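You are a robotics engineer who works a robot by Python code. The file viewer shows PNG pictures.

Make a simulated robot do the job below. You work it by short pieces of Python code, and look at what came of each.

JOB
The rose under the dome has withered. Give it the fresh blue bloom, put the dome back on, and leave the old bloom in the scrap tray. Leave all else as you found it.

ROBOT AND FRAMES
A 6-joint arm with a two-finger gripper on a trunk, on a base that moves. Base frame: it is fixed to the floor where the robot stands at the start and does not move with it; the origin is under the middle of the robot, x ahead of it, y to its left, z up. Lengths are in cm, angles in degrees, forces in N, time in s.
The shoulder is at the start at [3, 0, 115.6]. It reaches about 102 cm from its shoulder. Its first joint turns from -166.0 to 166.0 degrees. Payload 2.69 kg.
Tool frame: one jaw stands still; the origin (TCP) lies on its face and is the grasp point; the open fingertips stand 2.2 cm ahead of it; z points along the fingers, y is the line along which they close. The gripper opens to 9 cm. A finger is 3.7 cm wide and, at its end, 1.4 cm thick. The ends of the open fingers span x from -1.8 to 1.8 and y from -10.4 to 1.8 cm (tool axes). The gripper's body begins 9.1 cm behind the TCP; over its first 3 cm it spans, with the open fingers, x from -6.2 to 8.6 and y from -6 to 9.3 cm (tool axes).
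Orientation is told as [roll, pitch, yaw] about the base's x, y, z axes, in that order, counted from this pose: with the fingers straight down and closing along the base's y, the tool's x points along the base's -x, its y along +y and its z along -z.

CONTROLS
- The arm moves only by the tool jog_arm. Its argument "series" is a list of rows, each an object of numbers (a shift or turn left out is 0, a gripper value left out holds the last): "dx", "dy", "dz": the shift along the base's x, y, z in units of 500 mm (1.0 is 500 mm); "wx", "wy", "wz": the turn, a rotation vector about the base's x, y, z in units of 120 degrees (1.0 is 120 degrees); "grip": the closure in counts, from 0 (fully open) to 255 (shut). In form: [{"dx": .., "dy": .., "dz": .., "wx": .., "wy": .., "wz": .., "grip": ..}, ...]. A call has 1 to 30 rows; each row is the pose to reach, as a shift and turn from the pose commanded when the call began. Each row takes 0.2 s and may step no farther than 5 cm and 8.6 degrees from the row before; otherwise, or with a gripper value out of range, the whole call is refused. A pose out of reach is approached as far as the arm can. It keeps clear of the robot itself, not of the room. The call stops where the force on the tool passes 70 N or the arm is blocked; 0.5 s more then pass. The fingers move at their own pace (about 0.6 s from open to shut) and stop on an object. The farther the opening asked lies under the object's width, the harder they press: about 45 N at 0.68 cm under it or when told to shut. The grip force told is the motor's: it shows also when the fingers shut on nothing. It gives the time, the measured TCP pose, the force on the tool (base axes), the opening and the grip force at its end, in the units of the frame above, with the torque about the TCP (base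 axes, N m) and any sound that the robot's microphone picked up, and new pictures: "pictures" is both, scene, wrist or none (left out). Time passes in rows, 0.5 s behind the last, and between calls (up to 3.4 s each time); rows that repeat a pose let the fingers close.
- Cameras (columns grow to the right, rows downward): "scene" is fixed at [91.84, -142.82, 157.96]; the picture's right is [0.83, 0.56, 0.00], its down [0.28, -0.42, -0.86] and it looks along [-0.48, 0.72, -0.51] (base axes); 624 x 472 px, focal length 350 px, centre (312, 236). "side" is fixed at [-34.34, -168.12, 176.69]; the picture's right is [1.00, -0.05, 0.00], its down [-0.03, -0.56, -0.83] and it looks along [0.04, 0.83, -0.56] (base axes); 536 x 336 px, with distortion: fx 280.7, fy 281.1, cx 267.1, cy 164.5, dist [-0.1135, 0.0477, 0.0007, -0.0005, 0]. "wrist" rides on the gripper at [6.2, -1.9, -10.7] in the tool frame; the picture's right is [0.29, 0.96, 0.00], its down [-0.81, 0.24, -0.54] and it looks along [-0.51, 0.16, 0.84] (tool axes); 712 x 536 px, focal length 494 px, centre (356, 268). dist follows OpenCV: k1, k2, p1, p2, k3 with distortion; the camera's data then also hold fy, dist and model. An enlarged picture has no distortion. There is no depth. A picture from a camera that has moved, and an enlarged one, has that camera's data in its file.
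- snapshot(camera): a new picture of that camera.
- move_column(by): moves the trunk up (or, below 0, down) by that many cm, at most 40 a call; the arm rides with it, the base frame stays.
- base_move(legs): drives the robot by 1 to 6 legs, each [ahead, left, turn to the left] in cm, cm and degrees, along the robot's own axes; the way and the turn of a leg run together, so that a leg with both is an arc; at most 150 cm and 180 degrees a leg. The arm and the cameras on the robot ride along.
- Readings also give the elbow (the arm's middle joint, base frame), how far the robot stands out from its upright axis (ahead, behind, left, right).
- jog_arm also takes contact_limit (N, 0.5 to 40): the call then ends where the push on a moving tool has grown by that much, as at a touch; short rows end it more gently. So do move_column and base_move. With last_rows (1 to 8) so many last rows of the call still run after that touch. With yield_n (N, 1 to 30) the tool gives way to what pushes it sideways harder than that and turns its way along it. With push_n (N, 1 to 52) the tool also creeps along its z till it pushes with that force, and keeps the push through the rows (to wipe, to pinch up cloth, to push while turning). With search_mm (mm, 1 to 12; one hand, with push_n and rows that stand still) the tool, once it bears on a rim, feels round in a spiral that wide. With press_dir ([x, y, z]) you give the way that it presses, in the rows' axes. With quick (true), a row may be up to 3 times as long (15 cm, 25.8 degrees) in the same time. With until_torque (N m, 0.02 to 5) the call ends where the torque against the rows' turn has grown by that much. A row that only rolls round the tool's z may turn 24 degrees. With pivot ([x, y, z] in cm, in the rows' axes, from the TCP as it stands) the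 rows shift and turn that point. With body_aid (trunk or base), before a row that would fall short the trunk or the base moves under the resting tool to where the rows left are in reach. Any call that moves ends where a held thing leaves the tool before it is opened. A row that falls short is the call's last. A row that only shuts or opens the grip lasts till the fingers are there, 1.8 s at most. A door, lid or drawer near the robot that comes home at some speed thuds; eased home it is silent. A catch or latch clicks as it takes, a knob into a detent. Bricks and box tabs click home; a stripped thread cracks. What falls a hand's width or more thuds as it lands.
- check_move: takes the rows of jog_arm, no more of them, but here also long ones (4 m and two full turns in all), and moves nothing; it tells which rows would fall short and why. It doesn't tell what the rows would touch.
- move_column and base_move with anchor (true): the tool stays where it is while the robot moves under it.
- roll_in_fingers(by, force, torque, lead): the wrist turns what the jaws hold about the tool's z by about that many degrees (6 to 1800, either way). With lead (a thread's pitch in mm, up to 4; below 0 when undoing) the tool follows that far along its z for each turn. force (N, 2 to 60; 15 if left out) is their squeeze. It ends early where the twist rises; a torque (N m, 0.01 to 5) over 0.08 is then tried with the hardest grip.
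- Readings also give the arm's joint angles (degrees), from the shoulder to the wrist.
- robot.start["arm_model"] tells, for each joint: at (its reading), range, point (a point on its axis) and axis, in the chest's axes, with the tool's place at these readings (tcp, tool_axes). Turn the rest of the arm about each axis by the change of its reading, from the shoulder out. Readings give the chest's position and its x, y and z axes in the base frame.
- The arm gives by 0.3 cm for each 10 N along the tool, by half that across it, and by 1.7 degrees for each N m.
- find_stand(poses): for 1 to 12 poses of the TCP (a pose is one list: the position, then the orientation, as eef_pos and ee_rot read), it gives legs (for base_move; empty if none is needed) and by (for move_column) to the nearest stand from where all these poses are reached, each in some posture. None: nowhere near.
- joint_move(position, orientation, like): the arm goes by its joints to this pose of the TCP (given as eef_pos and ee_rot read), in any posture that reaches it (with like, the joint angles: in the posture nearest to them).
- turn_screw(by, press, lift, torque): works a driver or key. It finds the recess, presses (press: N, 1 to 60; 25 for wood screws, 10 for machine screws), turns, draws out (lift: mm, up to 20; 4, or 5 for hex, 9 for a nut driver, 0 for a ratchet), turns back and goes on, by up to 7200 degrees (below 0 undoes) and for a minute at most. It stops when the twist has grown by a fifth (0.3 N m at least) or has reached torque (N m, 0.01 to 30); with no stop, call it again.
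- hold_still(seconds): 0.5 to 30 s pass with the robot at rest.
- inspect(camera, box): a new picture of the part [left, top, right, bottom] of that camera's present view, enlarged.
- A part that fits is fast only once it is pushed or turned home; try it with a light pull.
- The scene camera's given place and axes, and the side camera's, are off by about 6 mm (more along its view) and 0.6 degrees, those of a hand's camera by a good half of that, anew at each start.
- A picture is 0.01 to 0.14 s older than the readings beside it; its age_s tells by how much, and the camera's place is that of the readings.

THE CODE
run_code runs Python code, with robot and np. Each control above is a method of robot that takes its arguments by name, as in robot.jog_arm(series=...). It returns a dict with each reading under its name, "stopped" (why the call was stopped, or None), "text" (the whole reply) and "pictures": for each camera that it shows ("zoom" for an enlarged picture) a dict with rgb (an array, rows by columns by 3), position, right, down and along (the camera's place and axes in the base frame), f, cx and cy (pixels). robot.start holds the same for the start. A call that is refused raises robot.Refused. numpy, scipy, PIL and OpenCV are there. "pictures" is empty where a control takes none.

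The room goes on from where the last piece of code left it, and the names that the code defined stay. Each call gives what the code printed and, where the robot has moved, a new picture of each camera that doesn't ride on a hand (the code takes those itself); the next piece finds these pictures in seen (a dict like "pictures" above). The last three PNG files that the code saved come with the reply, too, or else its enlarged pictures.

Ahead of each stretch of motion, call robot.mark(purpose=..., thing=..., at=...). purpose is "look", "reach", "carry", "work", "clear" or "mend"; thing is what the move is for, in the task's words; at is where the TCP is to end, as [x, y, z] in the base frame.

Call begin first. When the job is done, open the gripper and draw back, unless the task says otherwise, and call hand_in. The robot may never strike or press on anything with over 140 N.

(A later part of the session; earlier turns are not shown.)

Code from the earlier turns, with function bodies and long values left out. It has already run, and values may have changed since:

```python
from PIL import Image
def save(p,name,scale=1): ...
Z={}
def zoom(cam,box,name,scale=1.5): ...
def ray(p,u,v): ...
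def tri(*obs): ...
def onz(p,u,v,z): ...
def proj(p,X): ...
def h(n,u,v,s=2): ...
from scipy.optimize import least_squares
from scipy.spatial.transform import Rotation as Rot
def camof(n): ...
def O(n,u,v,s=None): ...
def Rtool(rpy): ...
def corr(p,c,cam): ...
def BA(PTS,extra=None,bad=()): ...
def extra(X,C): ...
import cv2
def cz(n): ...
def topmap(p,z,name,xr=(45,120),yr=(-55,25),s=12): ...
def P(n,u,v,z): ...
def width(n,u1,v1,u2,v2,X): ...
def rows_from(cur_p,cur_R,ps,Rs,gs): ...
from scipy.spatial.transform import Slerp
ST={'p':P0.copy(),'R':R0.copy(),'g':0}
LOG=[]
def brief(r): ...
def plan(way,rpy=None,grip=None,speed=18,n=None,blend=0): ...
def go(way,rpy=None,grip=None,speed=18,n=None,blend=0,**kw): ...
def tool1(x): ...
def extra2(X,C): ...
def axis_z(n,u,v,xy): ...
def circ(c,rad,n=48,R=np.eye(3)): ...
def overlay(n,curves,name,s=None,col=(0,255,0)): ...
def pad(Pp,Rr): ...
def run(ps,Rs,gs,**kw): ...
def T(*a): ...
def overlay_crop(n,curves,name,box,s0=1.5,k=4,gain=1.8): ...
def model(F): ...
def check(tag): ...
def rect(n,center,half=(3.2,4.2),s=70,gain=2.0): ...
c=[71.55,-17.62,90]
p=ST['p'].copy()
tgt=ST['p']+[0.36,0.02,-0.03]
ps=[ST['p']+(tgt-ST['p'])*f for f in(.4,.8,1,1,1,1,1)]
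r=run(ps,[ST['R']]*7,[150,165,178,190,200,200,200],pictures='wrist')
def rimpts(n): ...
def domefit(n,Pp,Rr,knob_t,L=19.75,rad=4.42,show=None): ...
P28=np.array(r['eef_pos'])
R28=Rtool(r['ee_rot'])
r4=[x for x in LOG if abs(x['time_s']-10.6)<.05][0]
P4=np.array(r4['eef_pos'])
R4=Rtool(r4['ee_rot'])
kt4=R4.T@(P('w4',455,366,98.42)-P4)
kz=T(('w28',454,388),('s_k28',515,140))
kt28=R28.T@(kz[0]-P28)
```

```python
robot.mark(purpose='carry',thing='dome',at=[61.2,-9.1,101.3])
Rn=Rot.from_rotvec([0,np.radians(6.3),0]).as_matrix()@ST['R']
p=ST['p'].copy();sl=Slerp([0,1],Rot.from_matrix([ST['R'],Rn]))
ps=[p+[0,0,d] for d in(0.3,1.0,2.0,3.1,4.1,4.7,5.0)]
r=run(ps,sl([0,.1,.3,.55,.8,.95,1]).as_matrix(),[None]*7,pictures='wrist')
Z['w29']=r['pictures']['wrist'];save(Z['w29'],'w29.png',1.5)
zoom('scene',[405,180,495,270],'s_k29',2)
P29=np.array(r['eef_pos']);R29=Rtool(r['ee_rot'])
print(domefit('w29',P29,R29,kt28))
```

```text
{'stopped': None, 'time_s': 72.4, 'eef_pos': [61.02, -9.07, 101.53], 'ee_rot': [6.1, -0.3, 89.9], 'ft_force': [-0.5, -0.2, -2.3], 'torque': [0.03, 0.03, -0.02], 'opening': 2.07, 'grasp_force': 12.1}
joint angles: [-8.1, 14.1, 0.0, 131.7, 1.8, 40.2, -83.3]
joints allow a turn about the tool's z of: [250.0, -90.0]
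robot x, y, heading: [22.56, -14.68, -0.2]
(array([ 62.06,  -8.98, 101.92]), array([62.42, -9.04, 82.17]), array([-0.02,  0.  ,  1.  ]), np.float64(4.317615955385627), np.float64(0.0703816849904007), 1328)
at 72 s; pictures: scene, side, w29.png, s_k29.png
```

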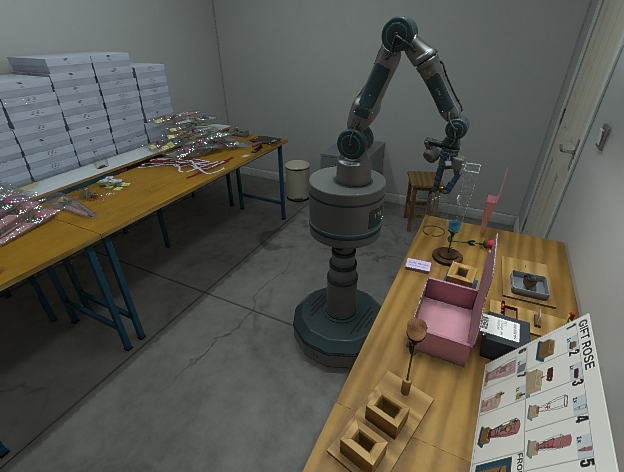

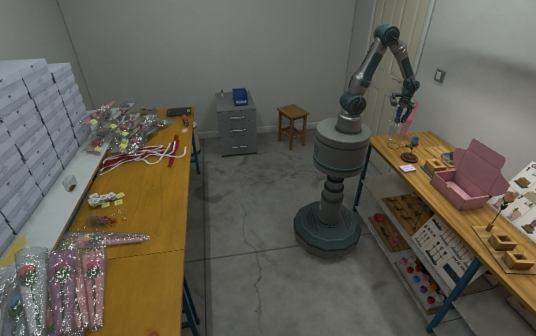

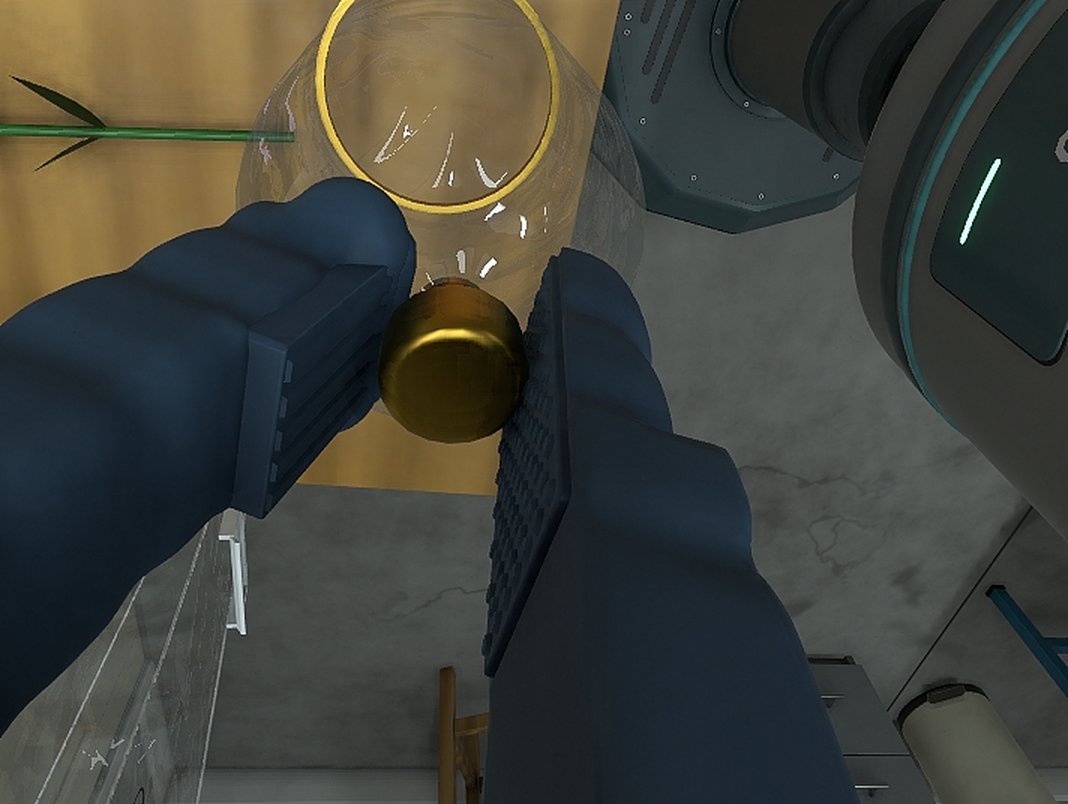

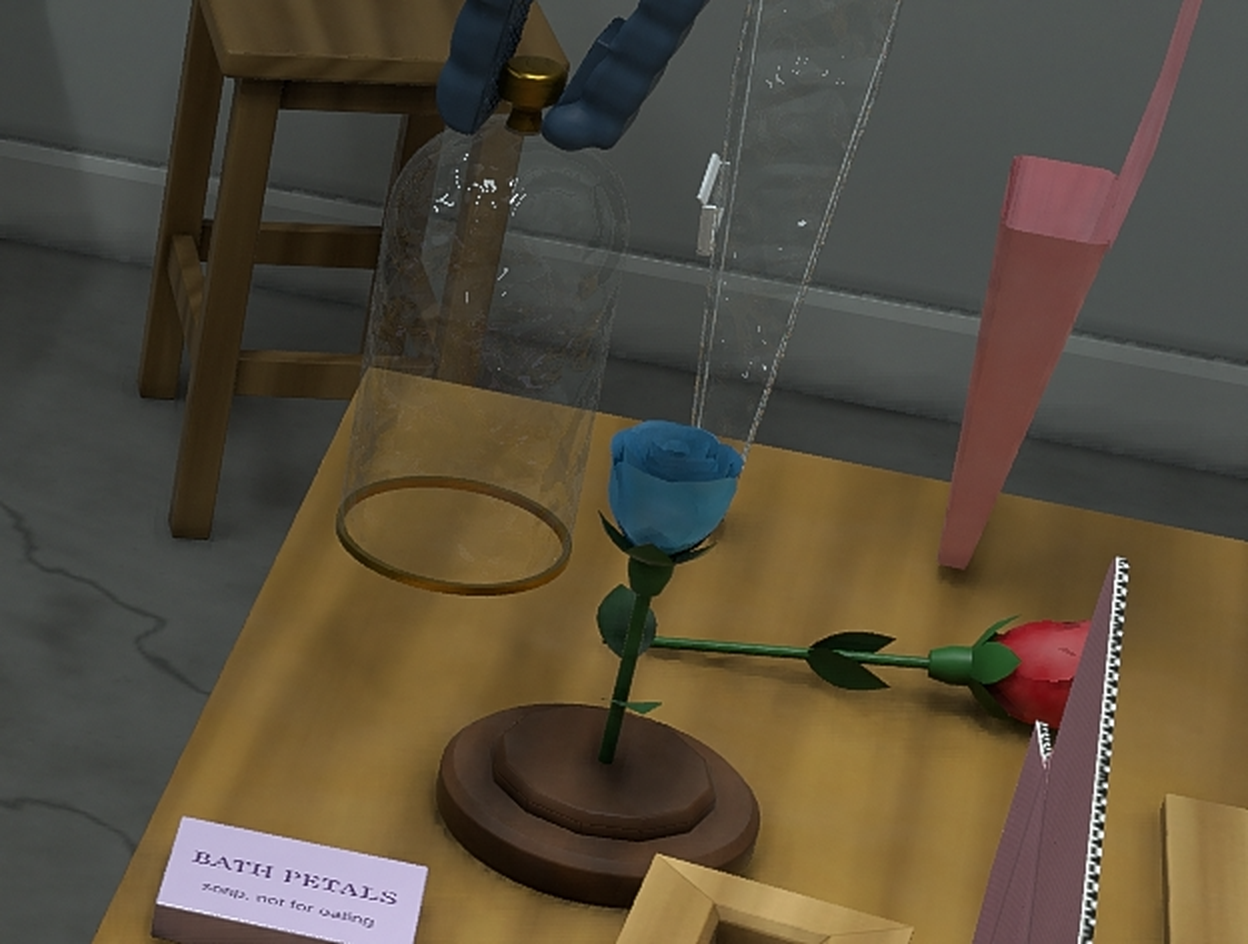

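```python
robot.mark(purpose='carry',thing='dome',at=[70.5,-17.66,114.3])
Rn=Rot.from_rotvec([0,np.radians(0.8),0]).as_matrix()@ST['R']
rpy=Rot.from_matrix(Rn@np.diag([-1,1,-1.])).as_euler('xyz',degrees=True)
p=ST['p'].copy()
r=go([[p[0],p[1],117.3],[70.5,-17.66,117.3],[70.5,-17.66,114.3]],rpy=rpy,n=19,blend=2.2,pictures='wrist')
Z['w30']=r['pictures']['wrist'];save(Z['w30'],'w30.png',1.5)
zoom('scene',[415,165,515,270],'s_k30',2)
zoom('side',[380,98,450,165],'d_k30',2)
P30=np.array(r['eef_pos']);R30=Rtool(r['ee_rot'])
print(domefit('w30',P30,R30,kt28))
```

```text
{'stopped': None, 'time_s': 76.6, 'eef_pos': [70.58, -17.63, 114.07], 'ee_rot': [6.8, -0.3, 89.8], 'ft_force': [-0.9, 0.2, -1.3], 'torque': [-0.02, -0.01, -0.02], 'opening': 2.07, 'grasp_force': 11.6}
joint angles: [3.9, 13.7, 0.0, 107.8, -0.3, 65.3, -93.6]
joints allow a turn about the tool's z of: [260.0, -70.0]
robot x, y, heading: [22.56, -14.68, -0.2]
(array([ 71.62, -17.54, 114.44]), array([ 71.73, -17.57,  94.69]), array([-0.01,  0.  ,  1.  ]), np.float64(4.3502645447497965), np.float64(0.06465256146041744), 798)
at 77 s; pictures: scene, side, w30.png, s_k30.png, d_k30.png
```

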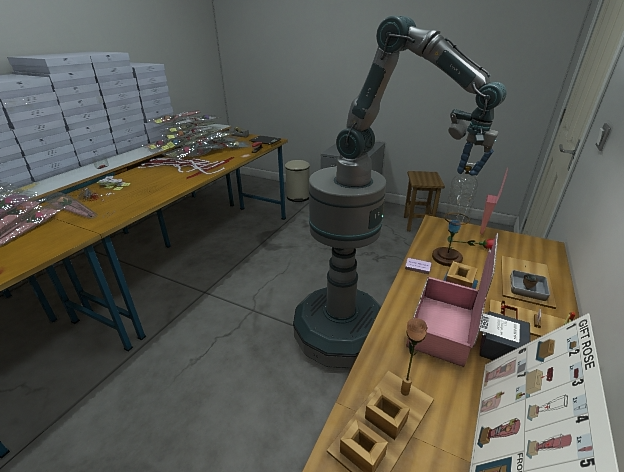

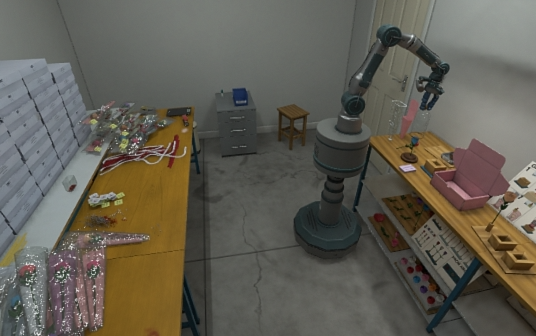

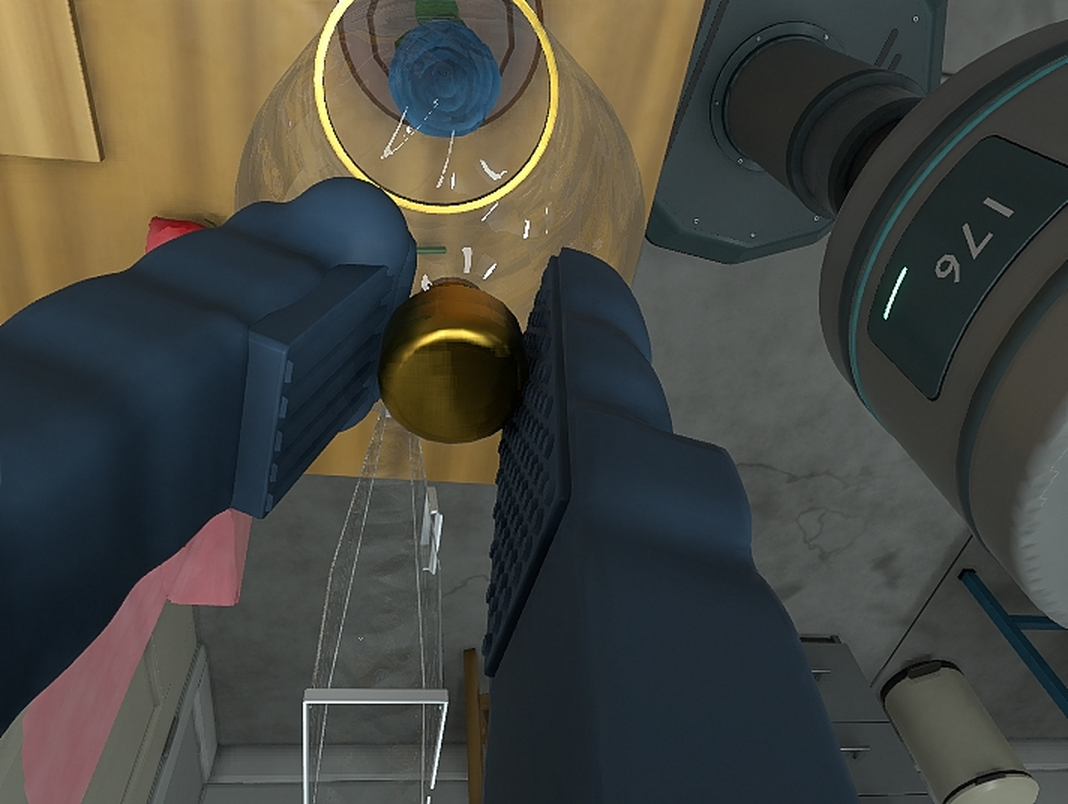

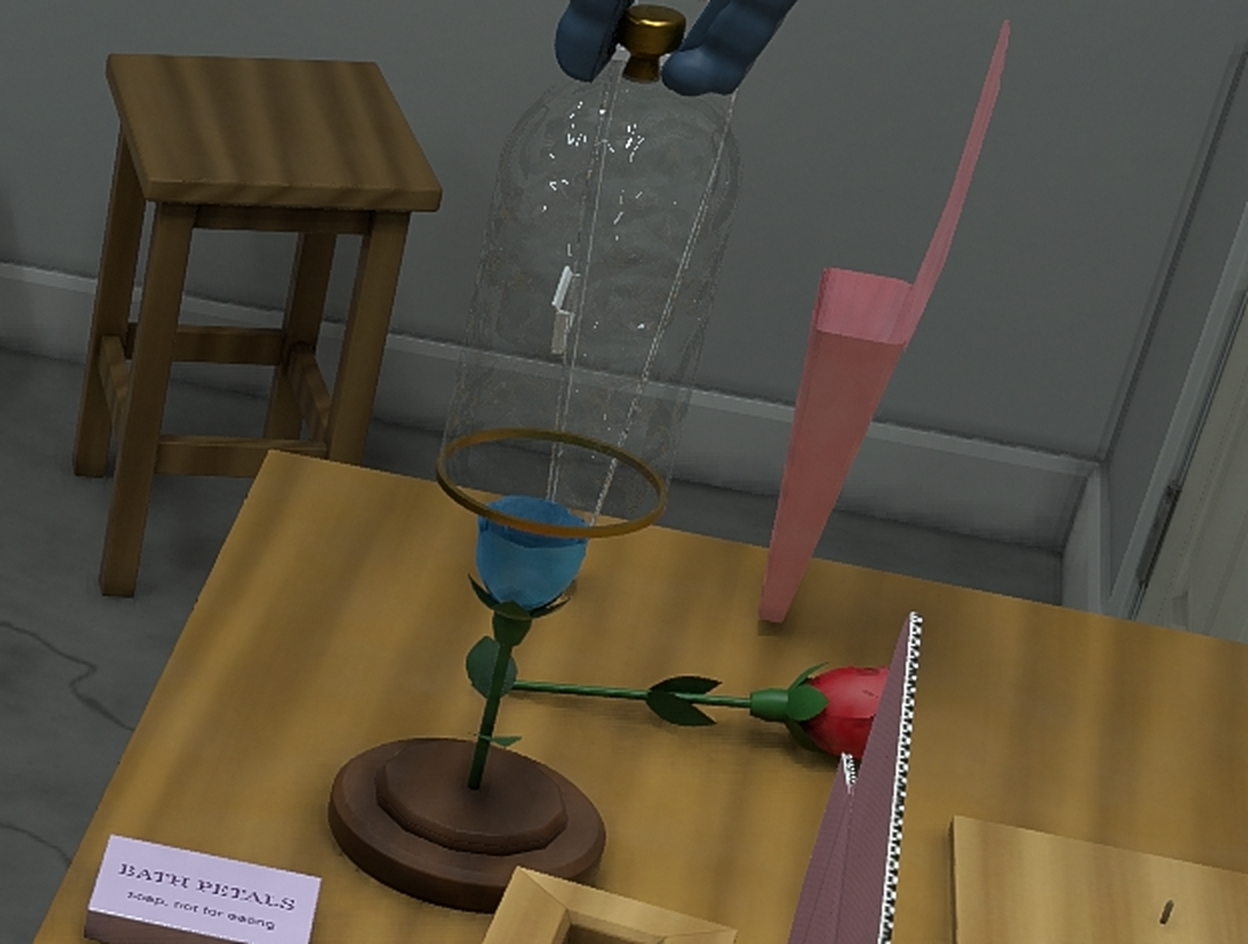

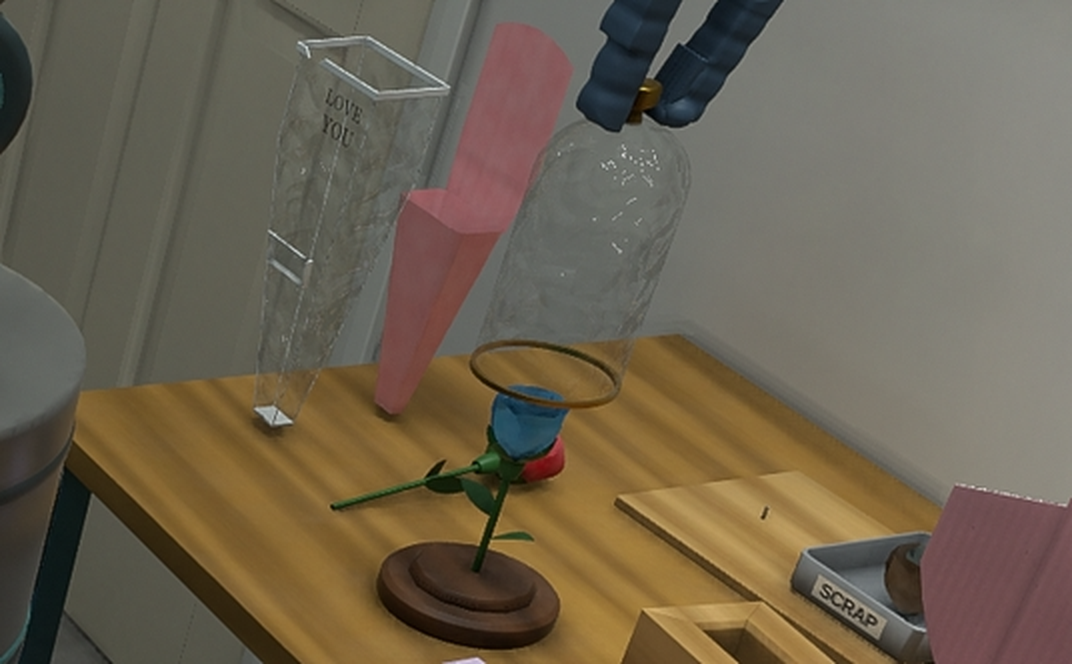

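```python
robot.mark(purpose='carry',thing='dome',at=[70.42,-17.66,99.7])
r=go([[70.4,-17.68,108],[70.38,-17.68,99.85]],speed=9,pictures='wrist')
Z['w31']=r['pictures']['wrist'];save(Z['w31'],'w31.png',1.5)
P31=np.array(r['eef_pos']);R31=Rtool(r['ee_rot'])
print(domefit('w31',P31,R31,kt28))
zoom('scene',[425,235,470,275],'s_k31',2)
zoom('side',[396,144,424,168],'d_k31',2)
zoom('wrist',[180,0,420,180],'w_k31',1.5)
```

```text
{'stopped': None, 'time_s': 79.3, 'eef_pos': [70.37, -17.63, 99.69], 'ee_rot': [7.1, -0.2, 89.8], 'ft_force': [-0.7, 0.1, -1.4], 'torque': [0.01, 0.04, -0.02], 'opening': 2.07, 'grasp_force': 11.3}
joint angles: [3.9, 25.7, 0.0, 116.0, -0.4, 45.3, -93.5]
joints allow a turn about the tool's z of: [260.0, -80.0]
robot x, y, heading: [22.56, -14.68, -0.2]
(array([ 71.41, -17.54, 100.06]), array([ 71.54, -17.52,  80.31]), array([-0.01, -0.  ,  1.  ]), np.float64(4.352817461823993), np.float64(0.05681004023898355), 846)
at 79 s; pictures: scene, side, s_k31.png, d_k31.png, w_k31.png
```

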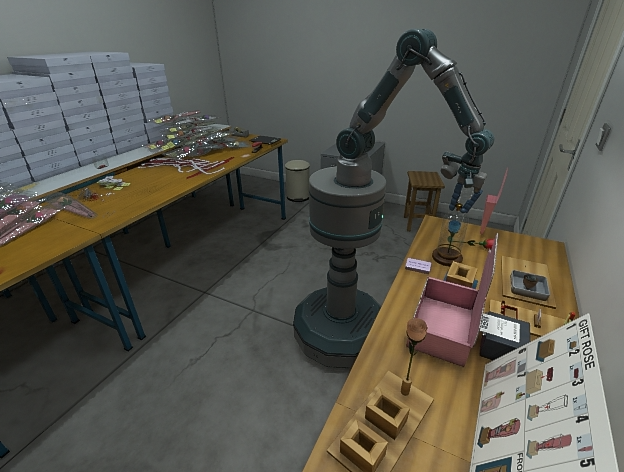

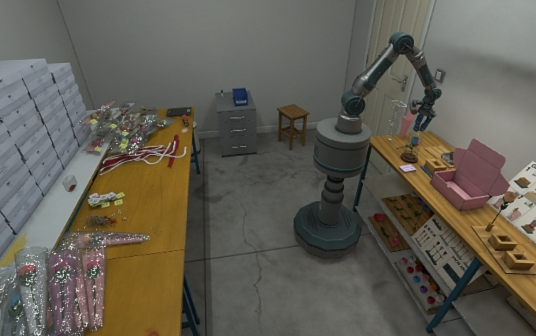

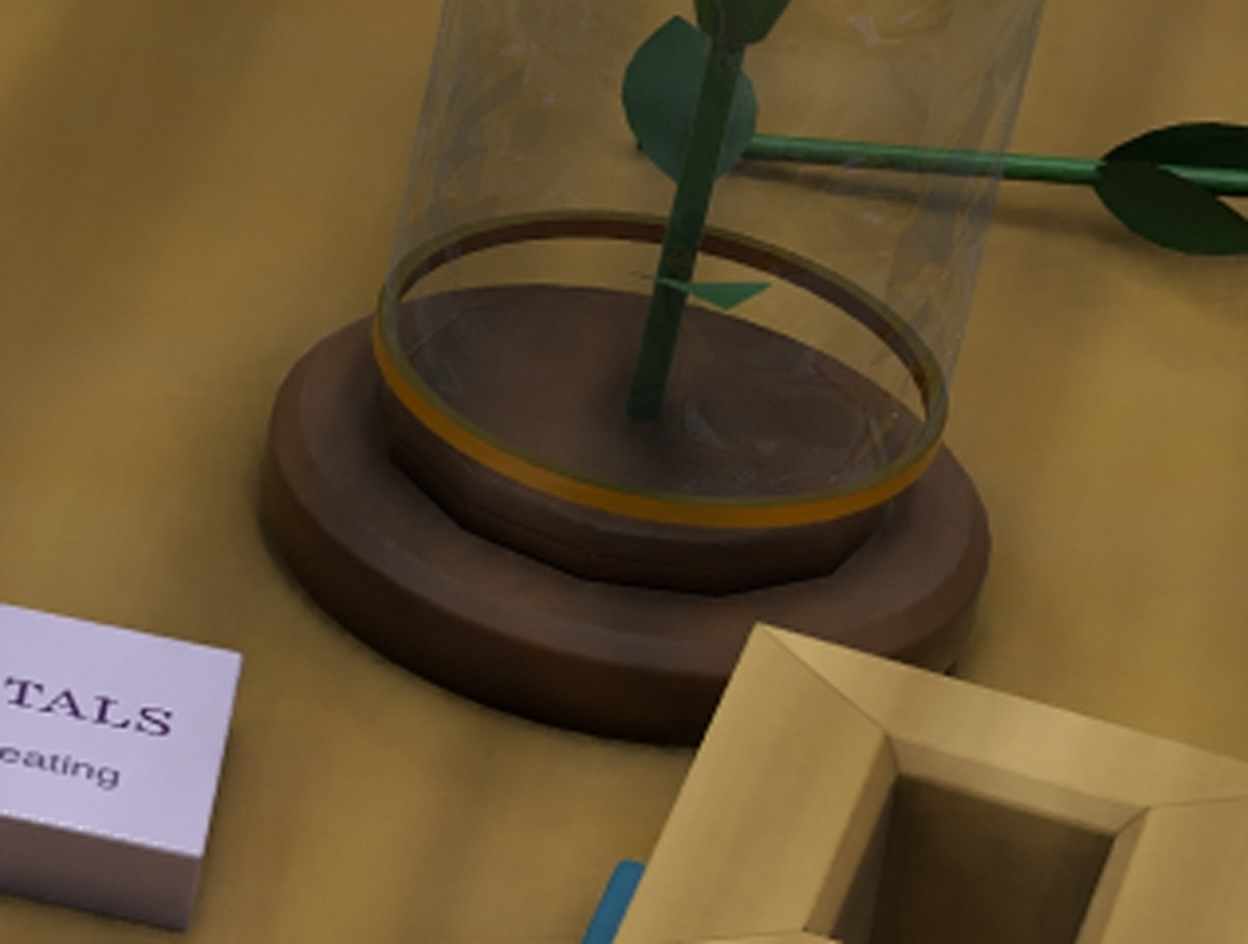

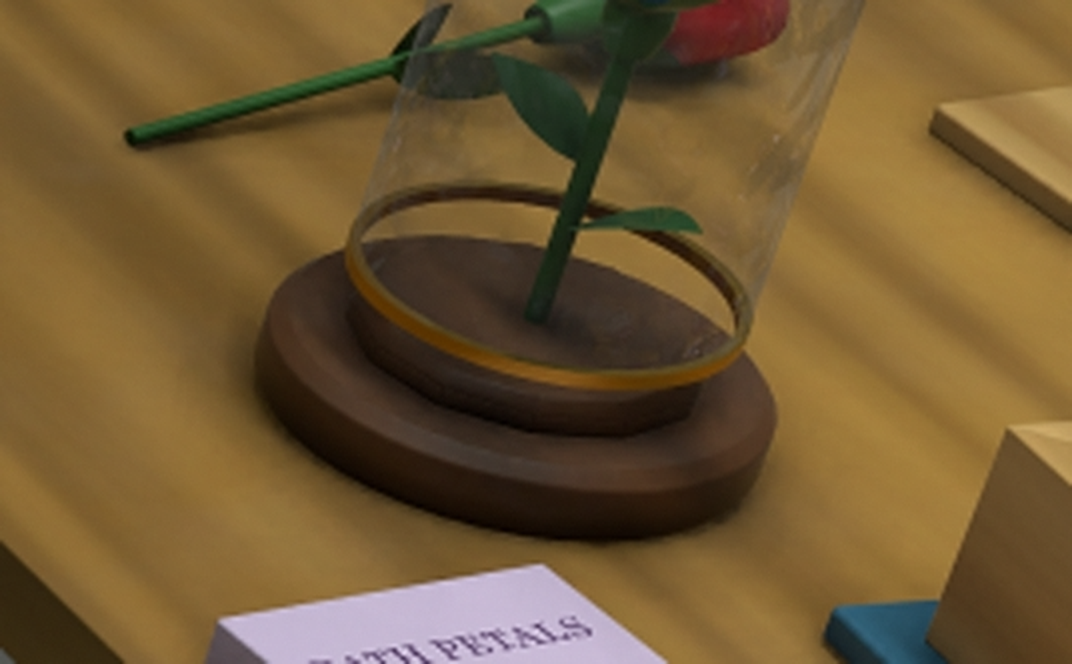

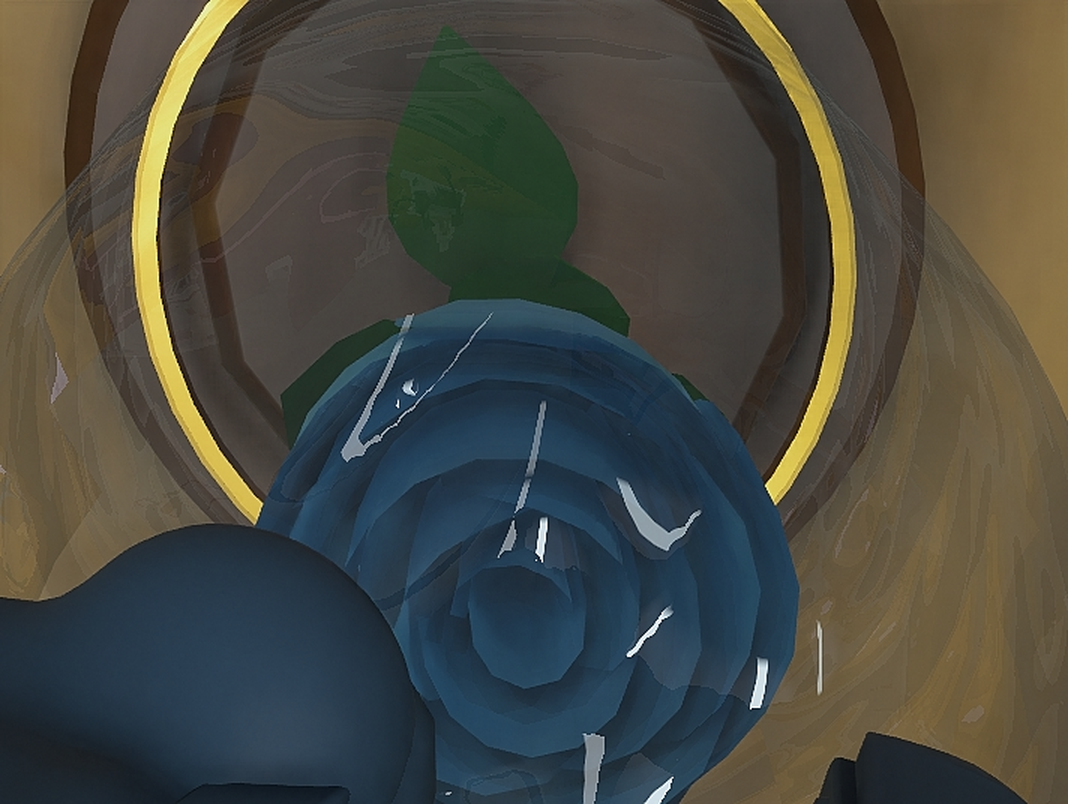

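```python
robot.mark(purpose='carry',thing='dome',at=[70.4,-17.66,98.05])
p=ST['p']+[0.02,-0.02,0]
ps=[p+[0,0,-d] for d in (0.4,0.8,1.1,1.35,1.55,1.7,1.85,2.0,2.15)]
r=run(ps,[ST['R']]*len(ps),[None]*len(ps),contact_limit=3,pictures='wrist')
Z['w32']=r['pictures']['wrist']
P32=np.array(r['eef_pos']);R32=Rtool(r['ee_rot'])
print(domefit('w32',P32,R32,kt28))
zoom('side',[396,144,424,168],'d_k32',2)
zoom('scene',[415,190,495,275],'s_k32',2)
save(Z['w32'],'w32.png',1.5)
```

```text
{'stopped': "stopped in row 8: the force on the tool changed by as much as was asked; the commanded pose now lies on the row's line, as far along as the tool got", 'time_s': 81.5, 'eef_pos': [70.29, -17.73, 98.08], 'ee_rot': [7.1, -0.2, 89.8], 'ft_force': [-0.4, 0.8, -1.2], 'torque': [-0.02, 0.02, 0.03], 'opening': 2.07, 'grasp_force': 11.5}
joint angles: [4.0, 27.4, 0.0, 116.5, -0.4, 43.1, -93.5]
joints allow a turn about the tool's z of: [260.0, -80.0]
robot x, y, heading: [22.56, -14.68, -0.2]
stopped in row 8: the force on the tool changed by as much as was asked; the commanded pose now lies on the row's line, as far along as the tool got
(array([ 71.33, -17.64,  98.45]), array([ 71.41, -17.63,  78.7 ]), array([-0., -0.,  1.]), np.float64(4.330460889601843), np.float64(0.05798024339222344), 900)
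at 81 s; pictures: scene, side, d_k32.png, s_k32.png, w32.png
```

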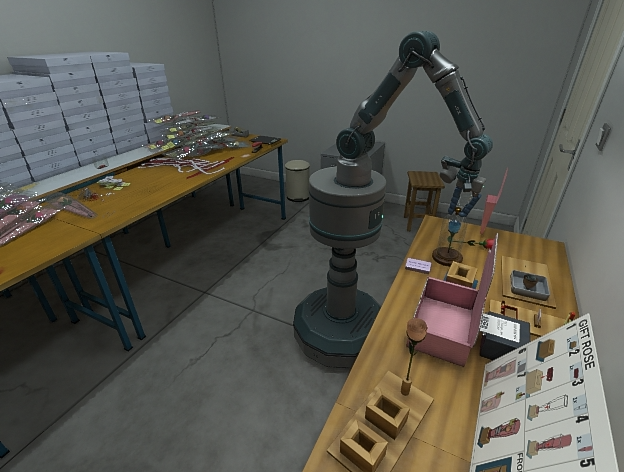

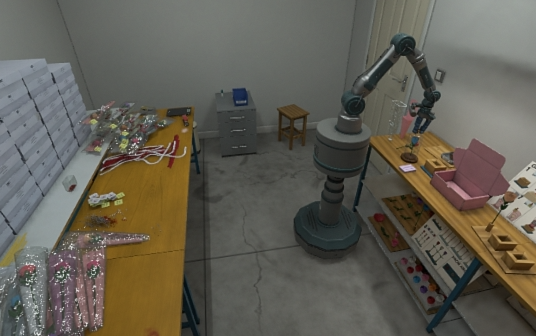

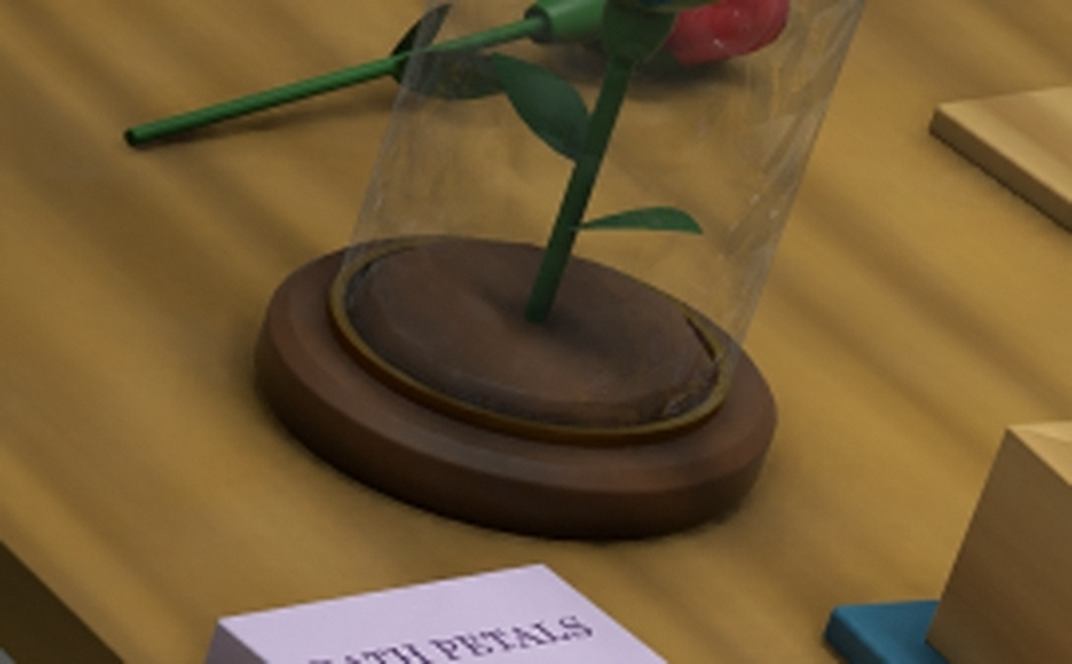

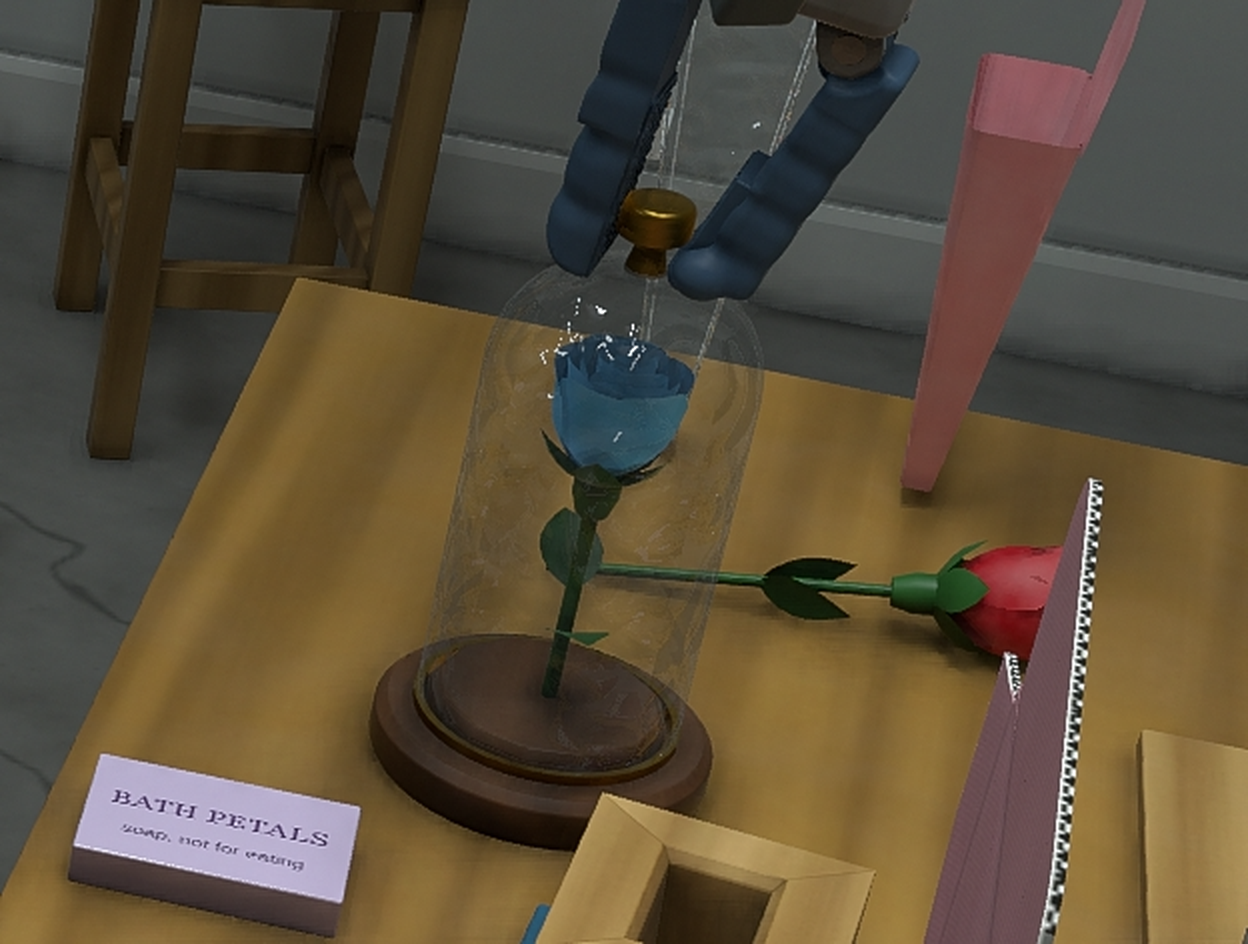

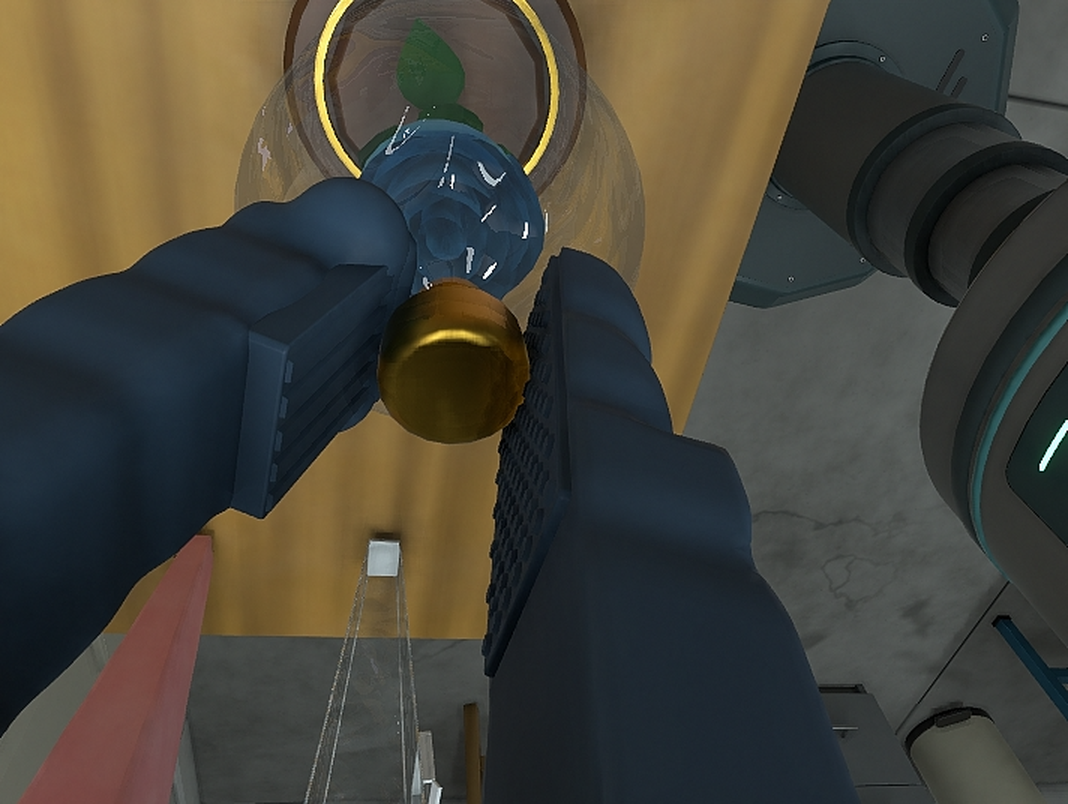

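```python
robot.mark(purpose='clear',thing='dome',at=[60,-17.7,114])
p=ST['p'].copy();Rc=ST['R'].copy();sl=Slerp([0,1],Rot.from_matrix([Rc,Rtool([0,0,90])]))
d=[[0,0,0],[0,0,0],[-0.15,0,0.05],[-0.35,0,0.4],[-0.4,0,1.5],[-0.4,0,3.2],[-0.6,0,5.3],[-1.4,0,7.6],[-2.8,0,9.8],[-4.7,0,11.8],[-6.7,0,13.5],[-8.4,0,14.8],[-9.6,0,15.5],[-10.2,0,15.8]]
ps=[p+np.array(x) for x in d]
r=run(ps,sl([0,0,0,0,0,.05,.15,.3,.45,.6,.75,.88,.96,1]).as_matrix(),[180,155,135,110,80,50,20,0,0,0,0,0,0,0])
zoom('scene',[412,195,492,275],'s_end',2)
zoom('side',[385,120,445,170],'d_end',2)
zoom('scene',[385,190,585,340],'s_allend',1)
a=np.asarray(Z['s_all']['rgb']).astype(np.uint8);b=np.asarray(Z['s_allend']['rgb']).astype(np.uint8)
Image.fromarray(np.hstack([a,b])).save('cmp.png')
save(Z['s_end'],'s_end.png',2);save(Z['d_end'],'d_end.png',2)
```

```text
{'stopped': None, 'time_s': 84.9, 'eef_pos': [60.04, -17.68, 113.96], 'ee_rot': [0.1, -0.3, 90.0], 'ft_force': [0.3, 0.7, 0.1], 'torque': [0.0, -0.03, 0.03], 'opening': 8.96, 'grasp_force': 0.0}
joint angles: [5.6, -3.2, 0.0, 128.7, 0.4, 54.5, -95.9]
joints allow a turn about the tool's z of: [260.0, -70.0]
robot x, y, heading: [22.56, -14.68, -0.2]
at 85 s; pictures: scene, side, cmp.png, s_end.png, d_end.png
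```

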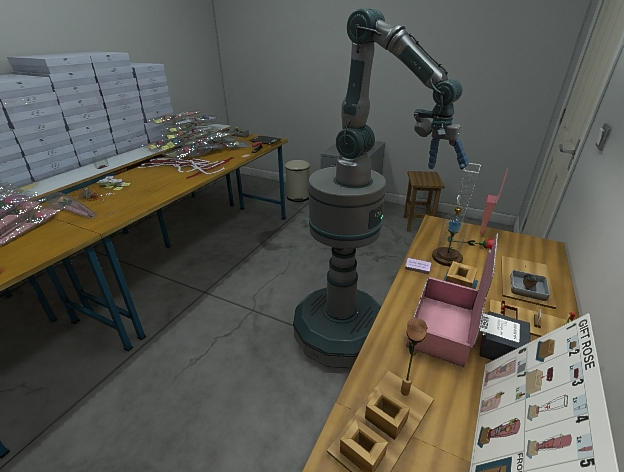

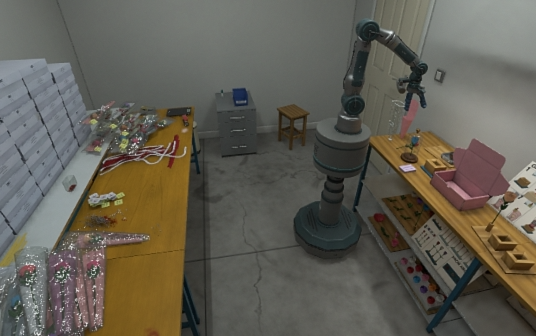

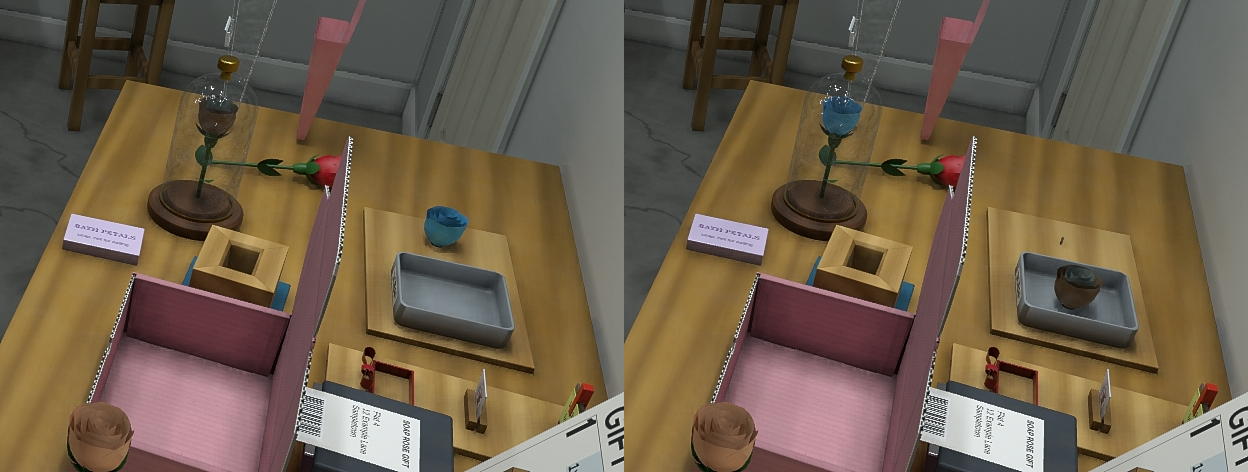

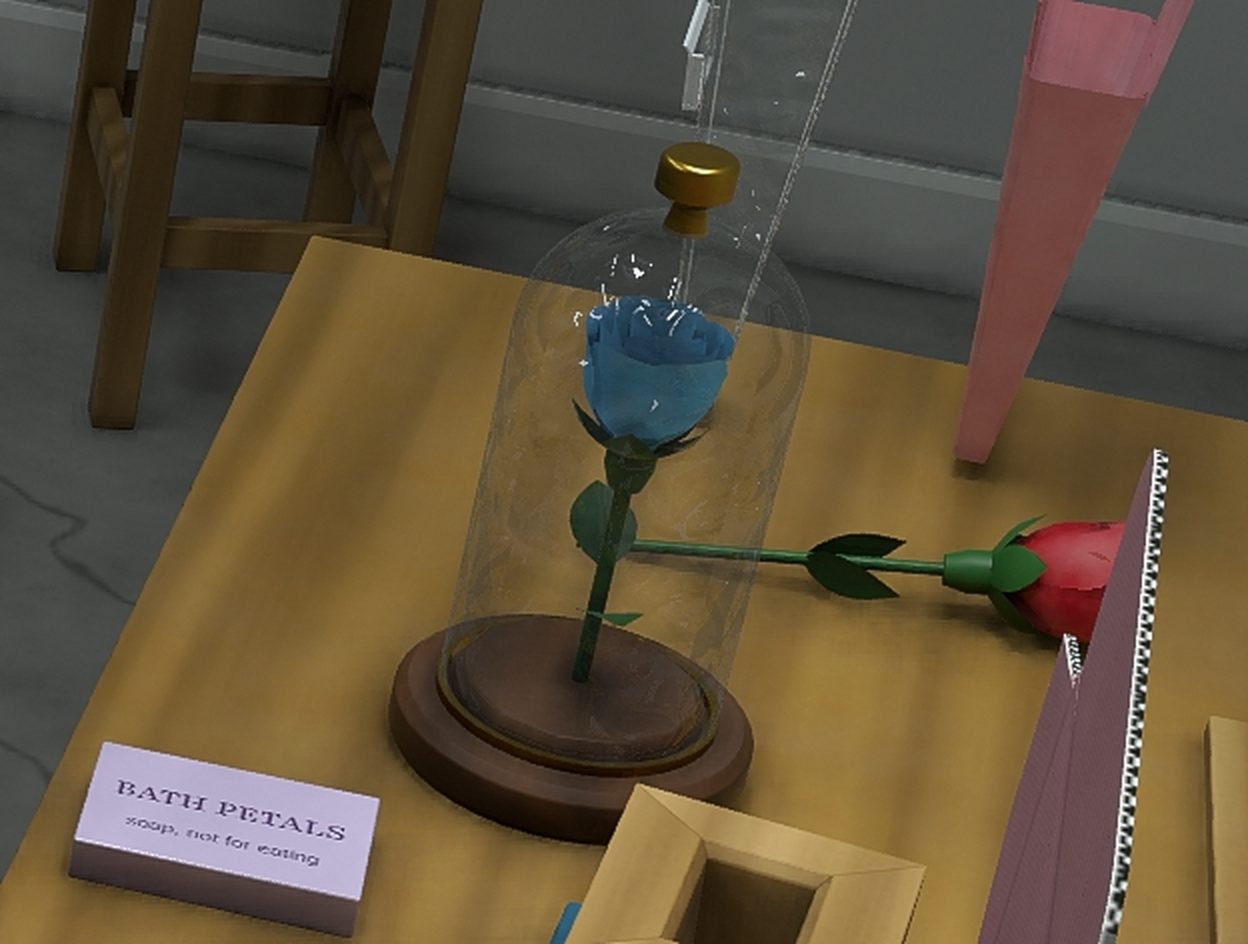

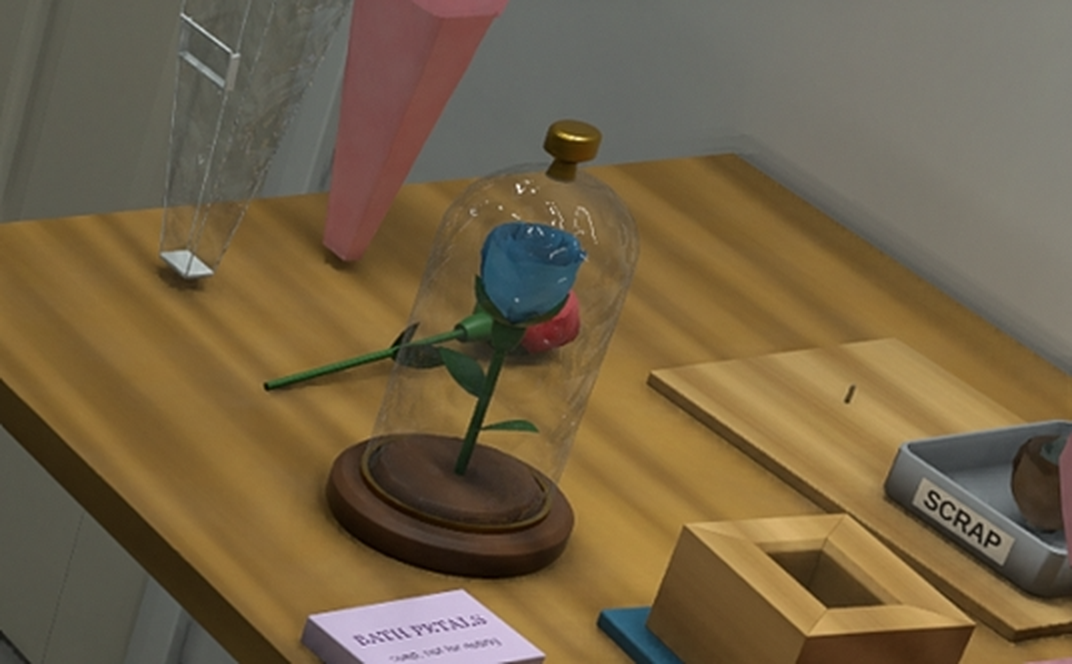

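Request:
hand_in()

```text
Handed in.
```

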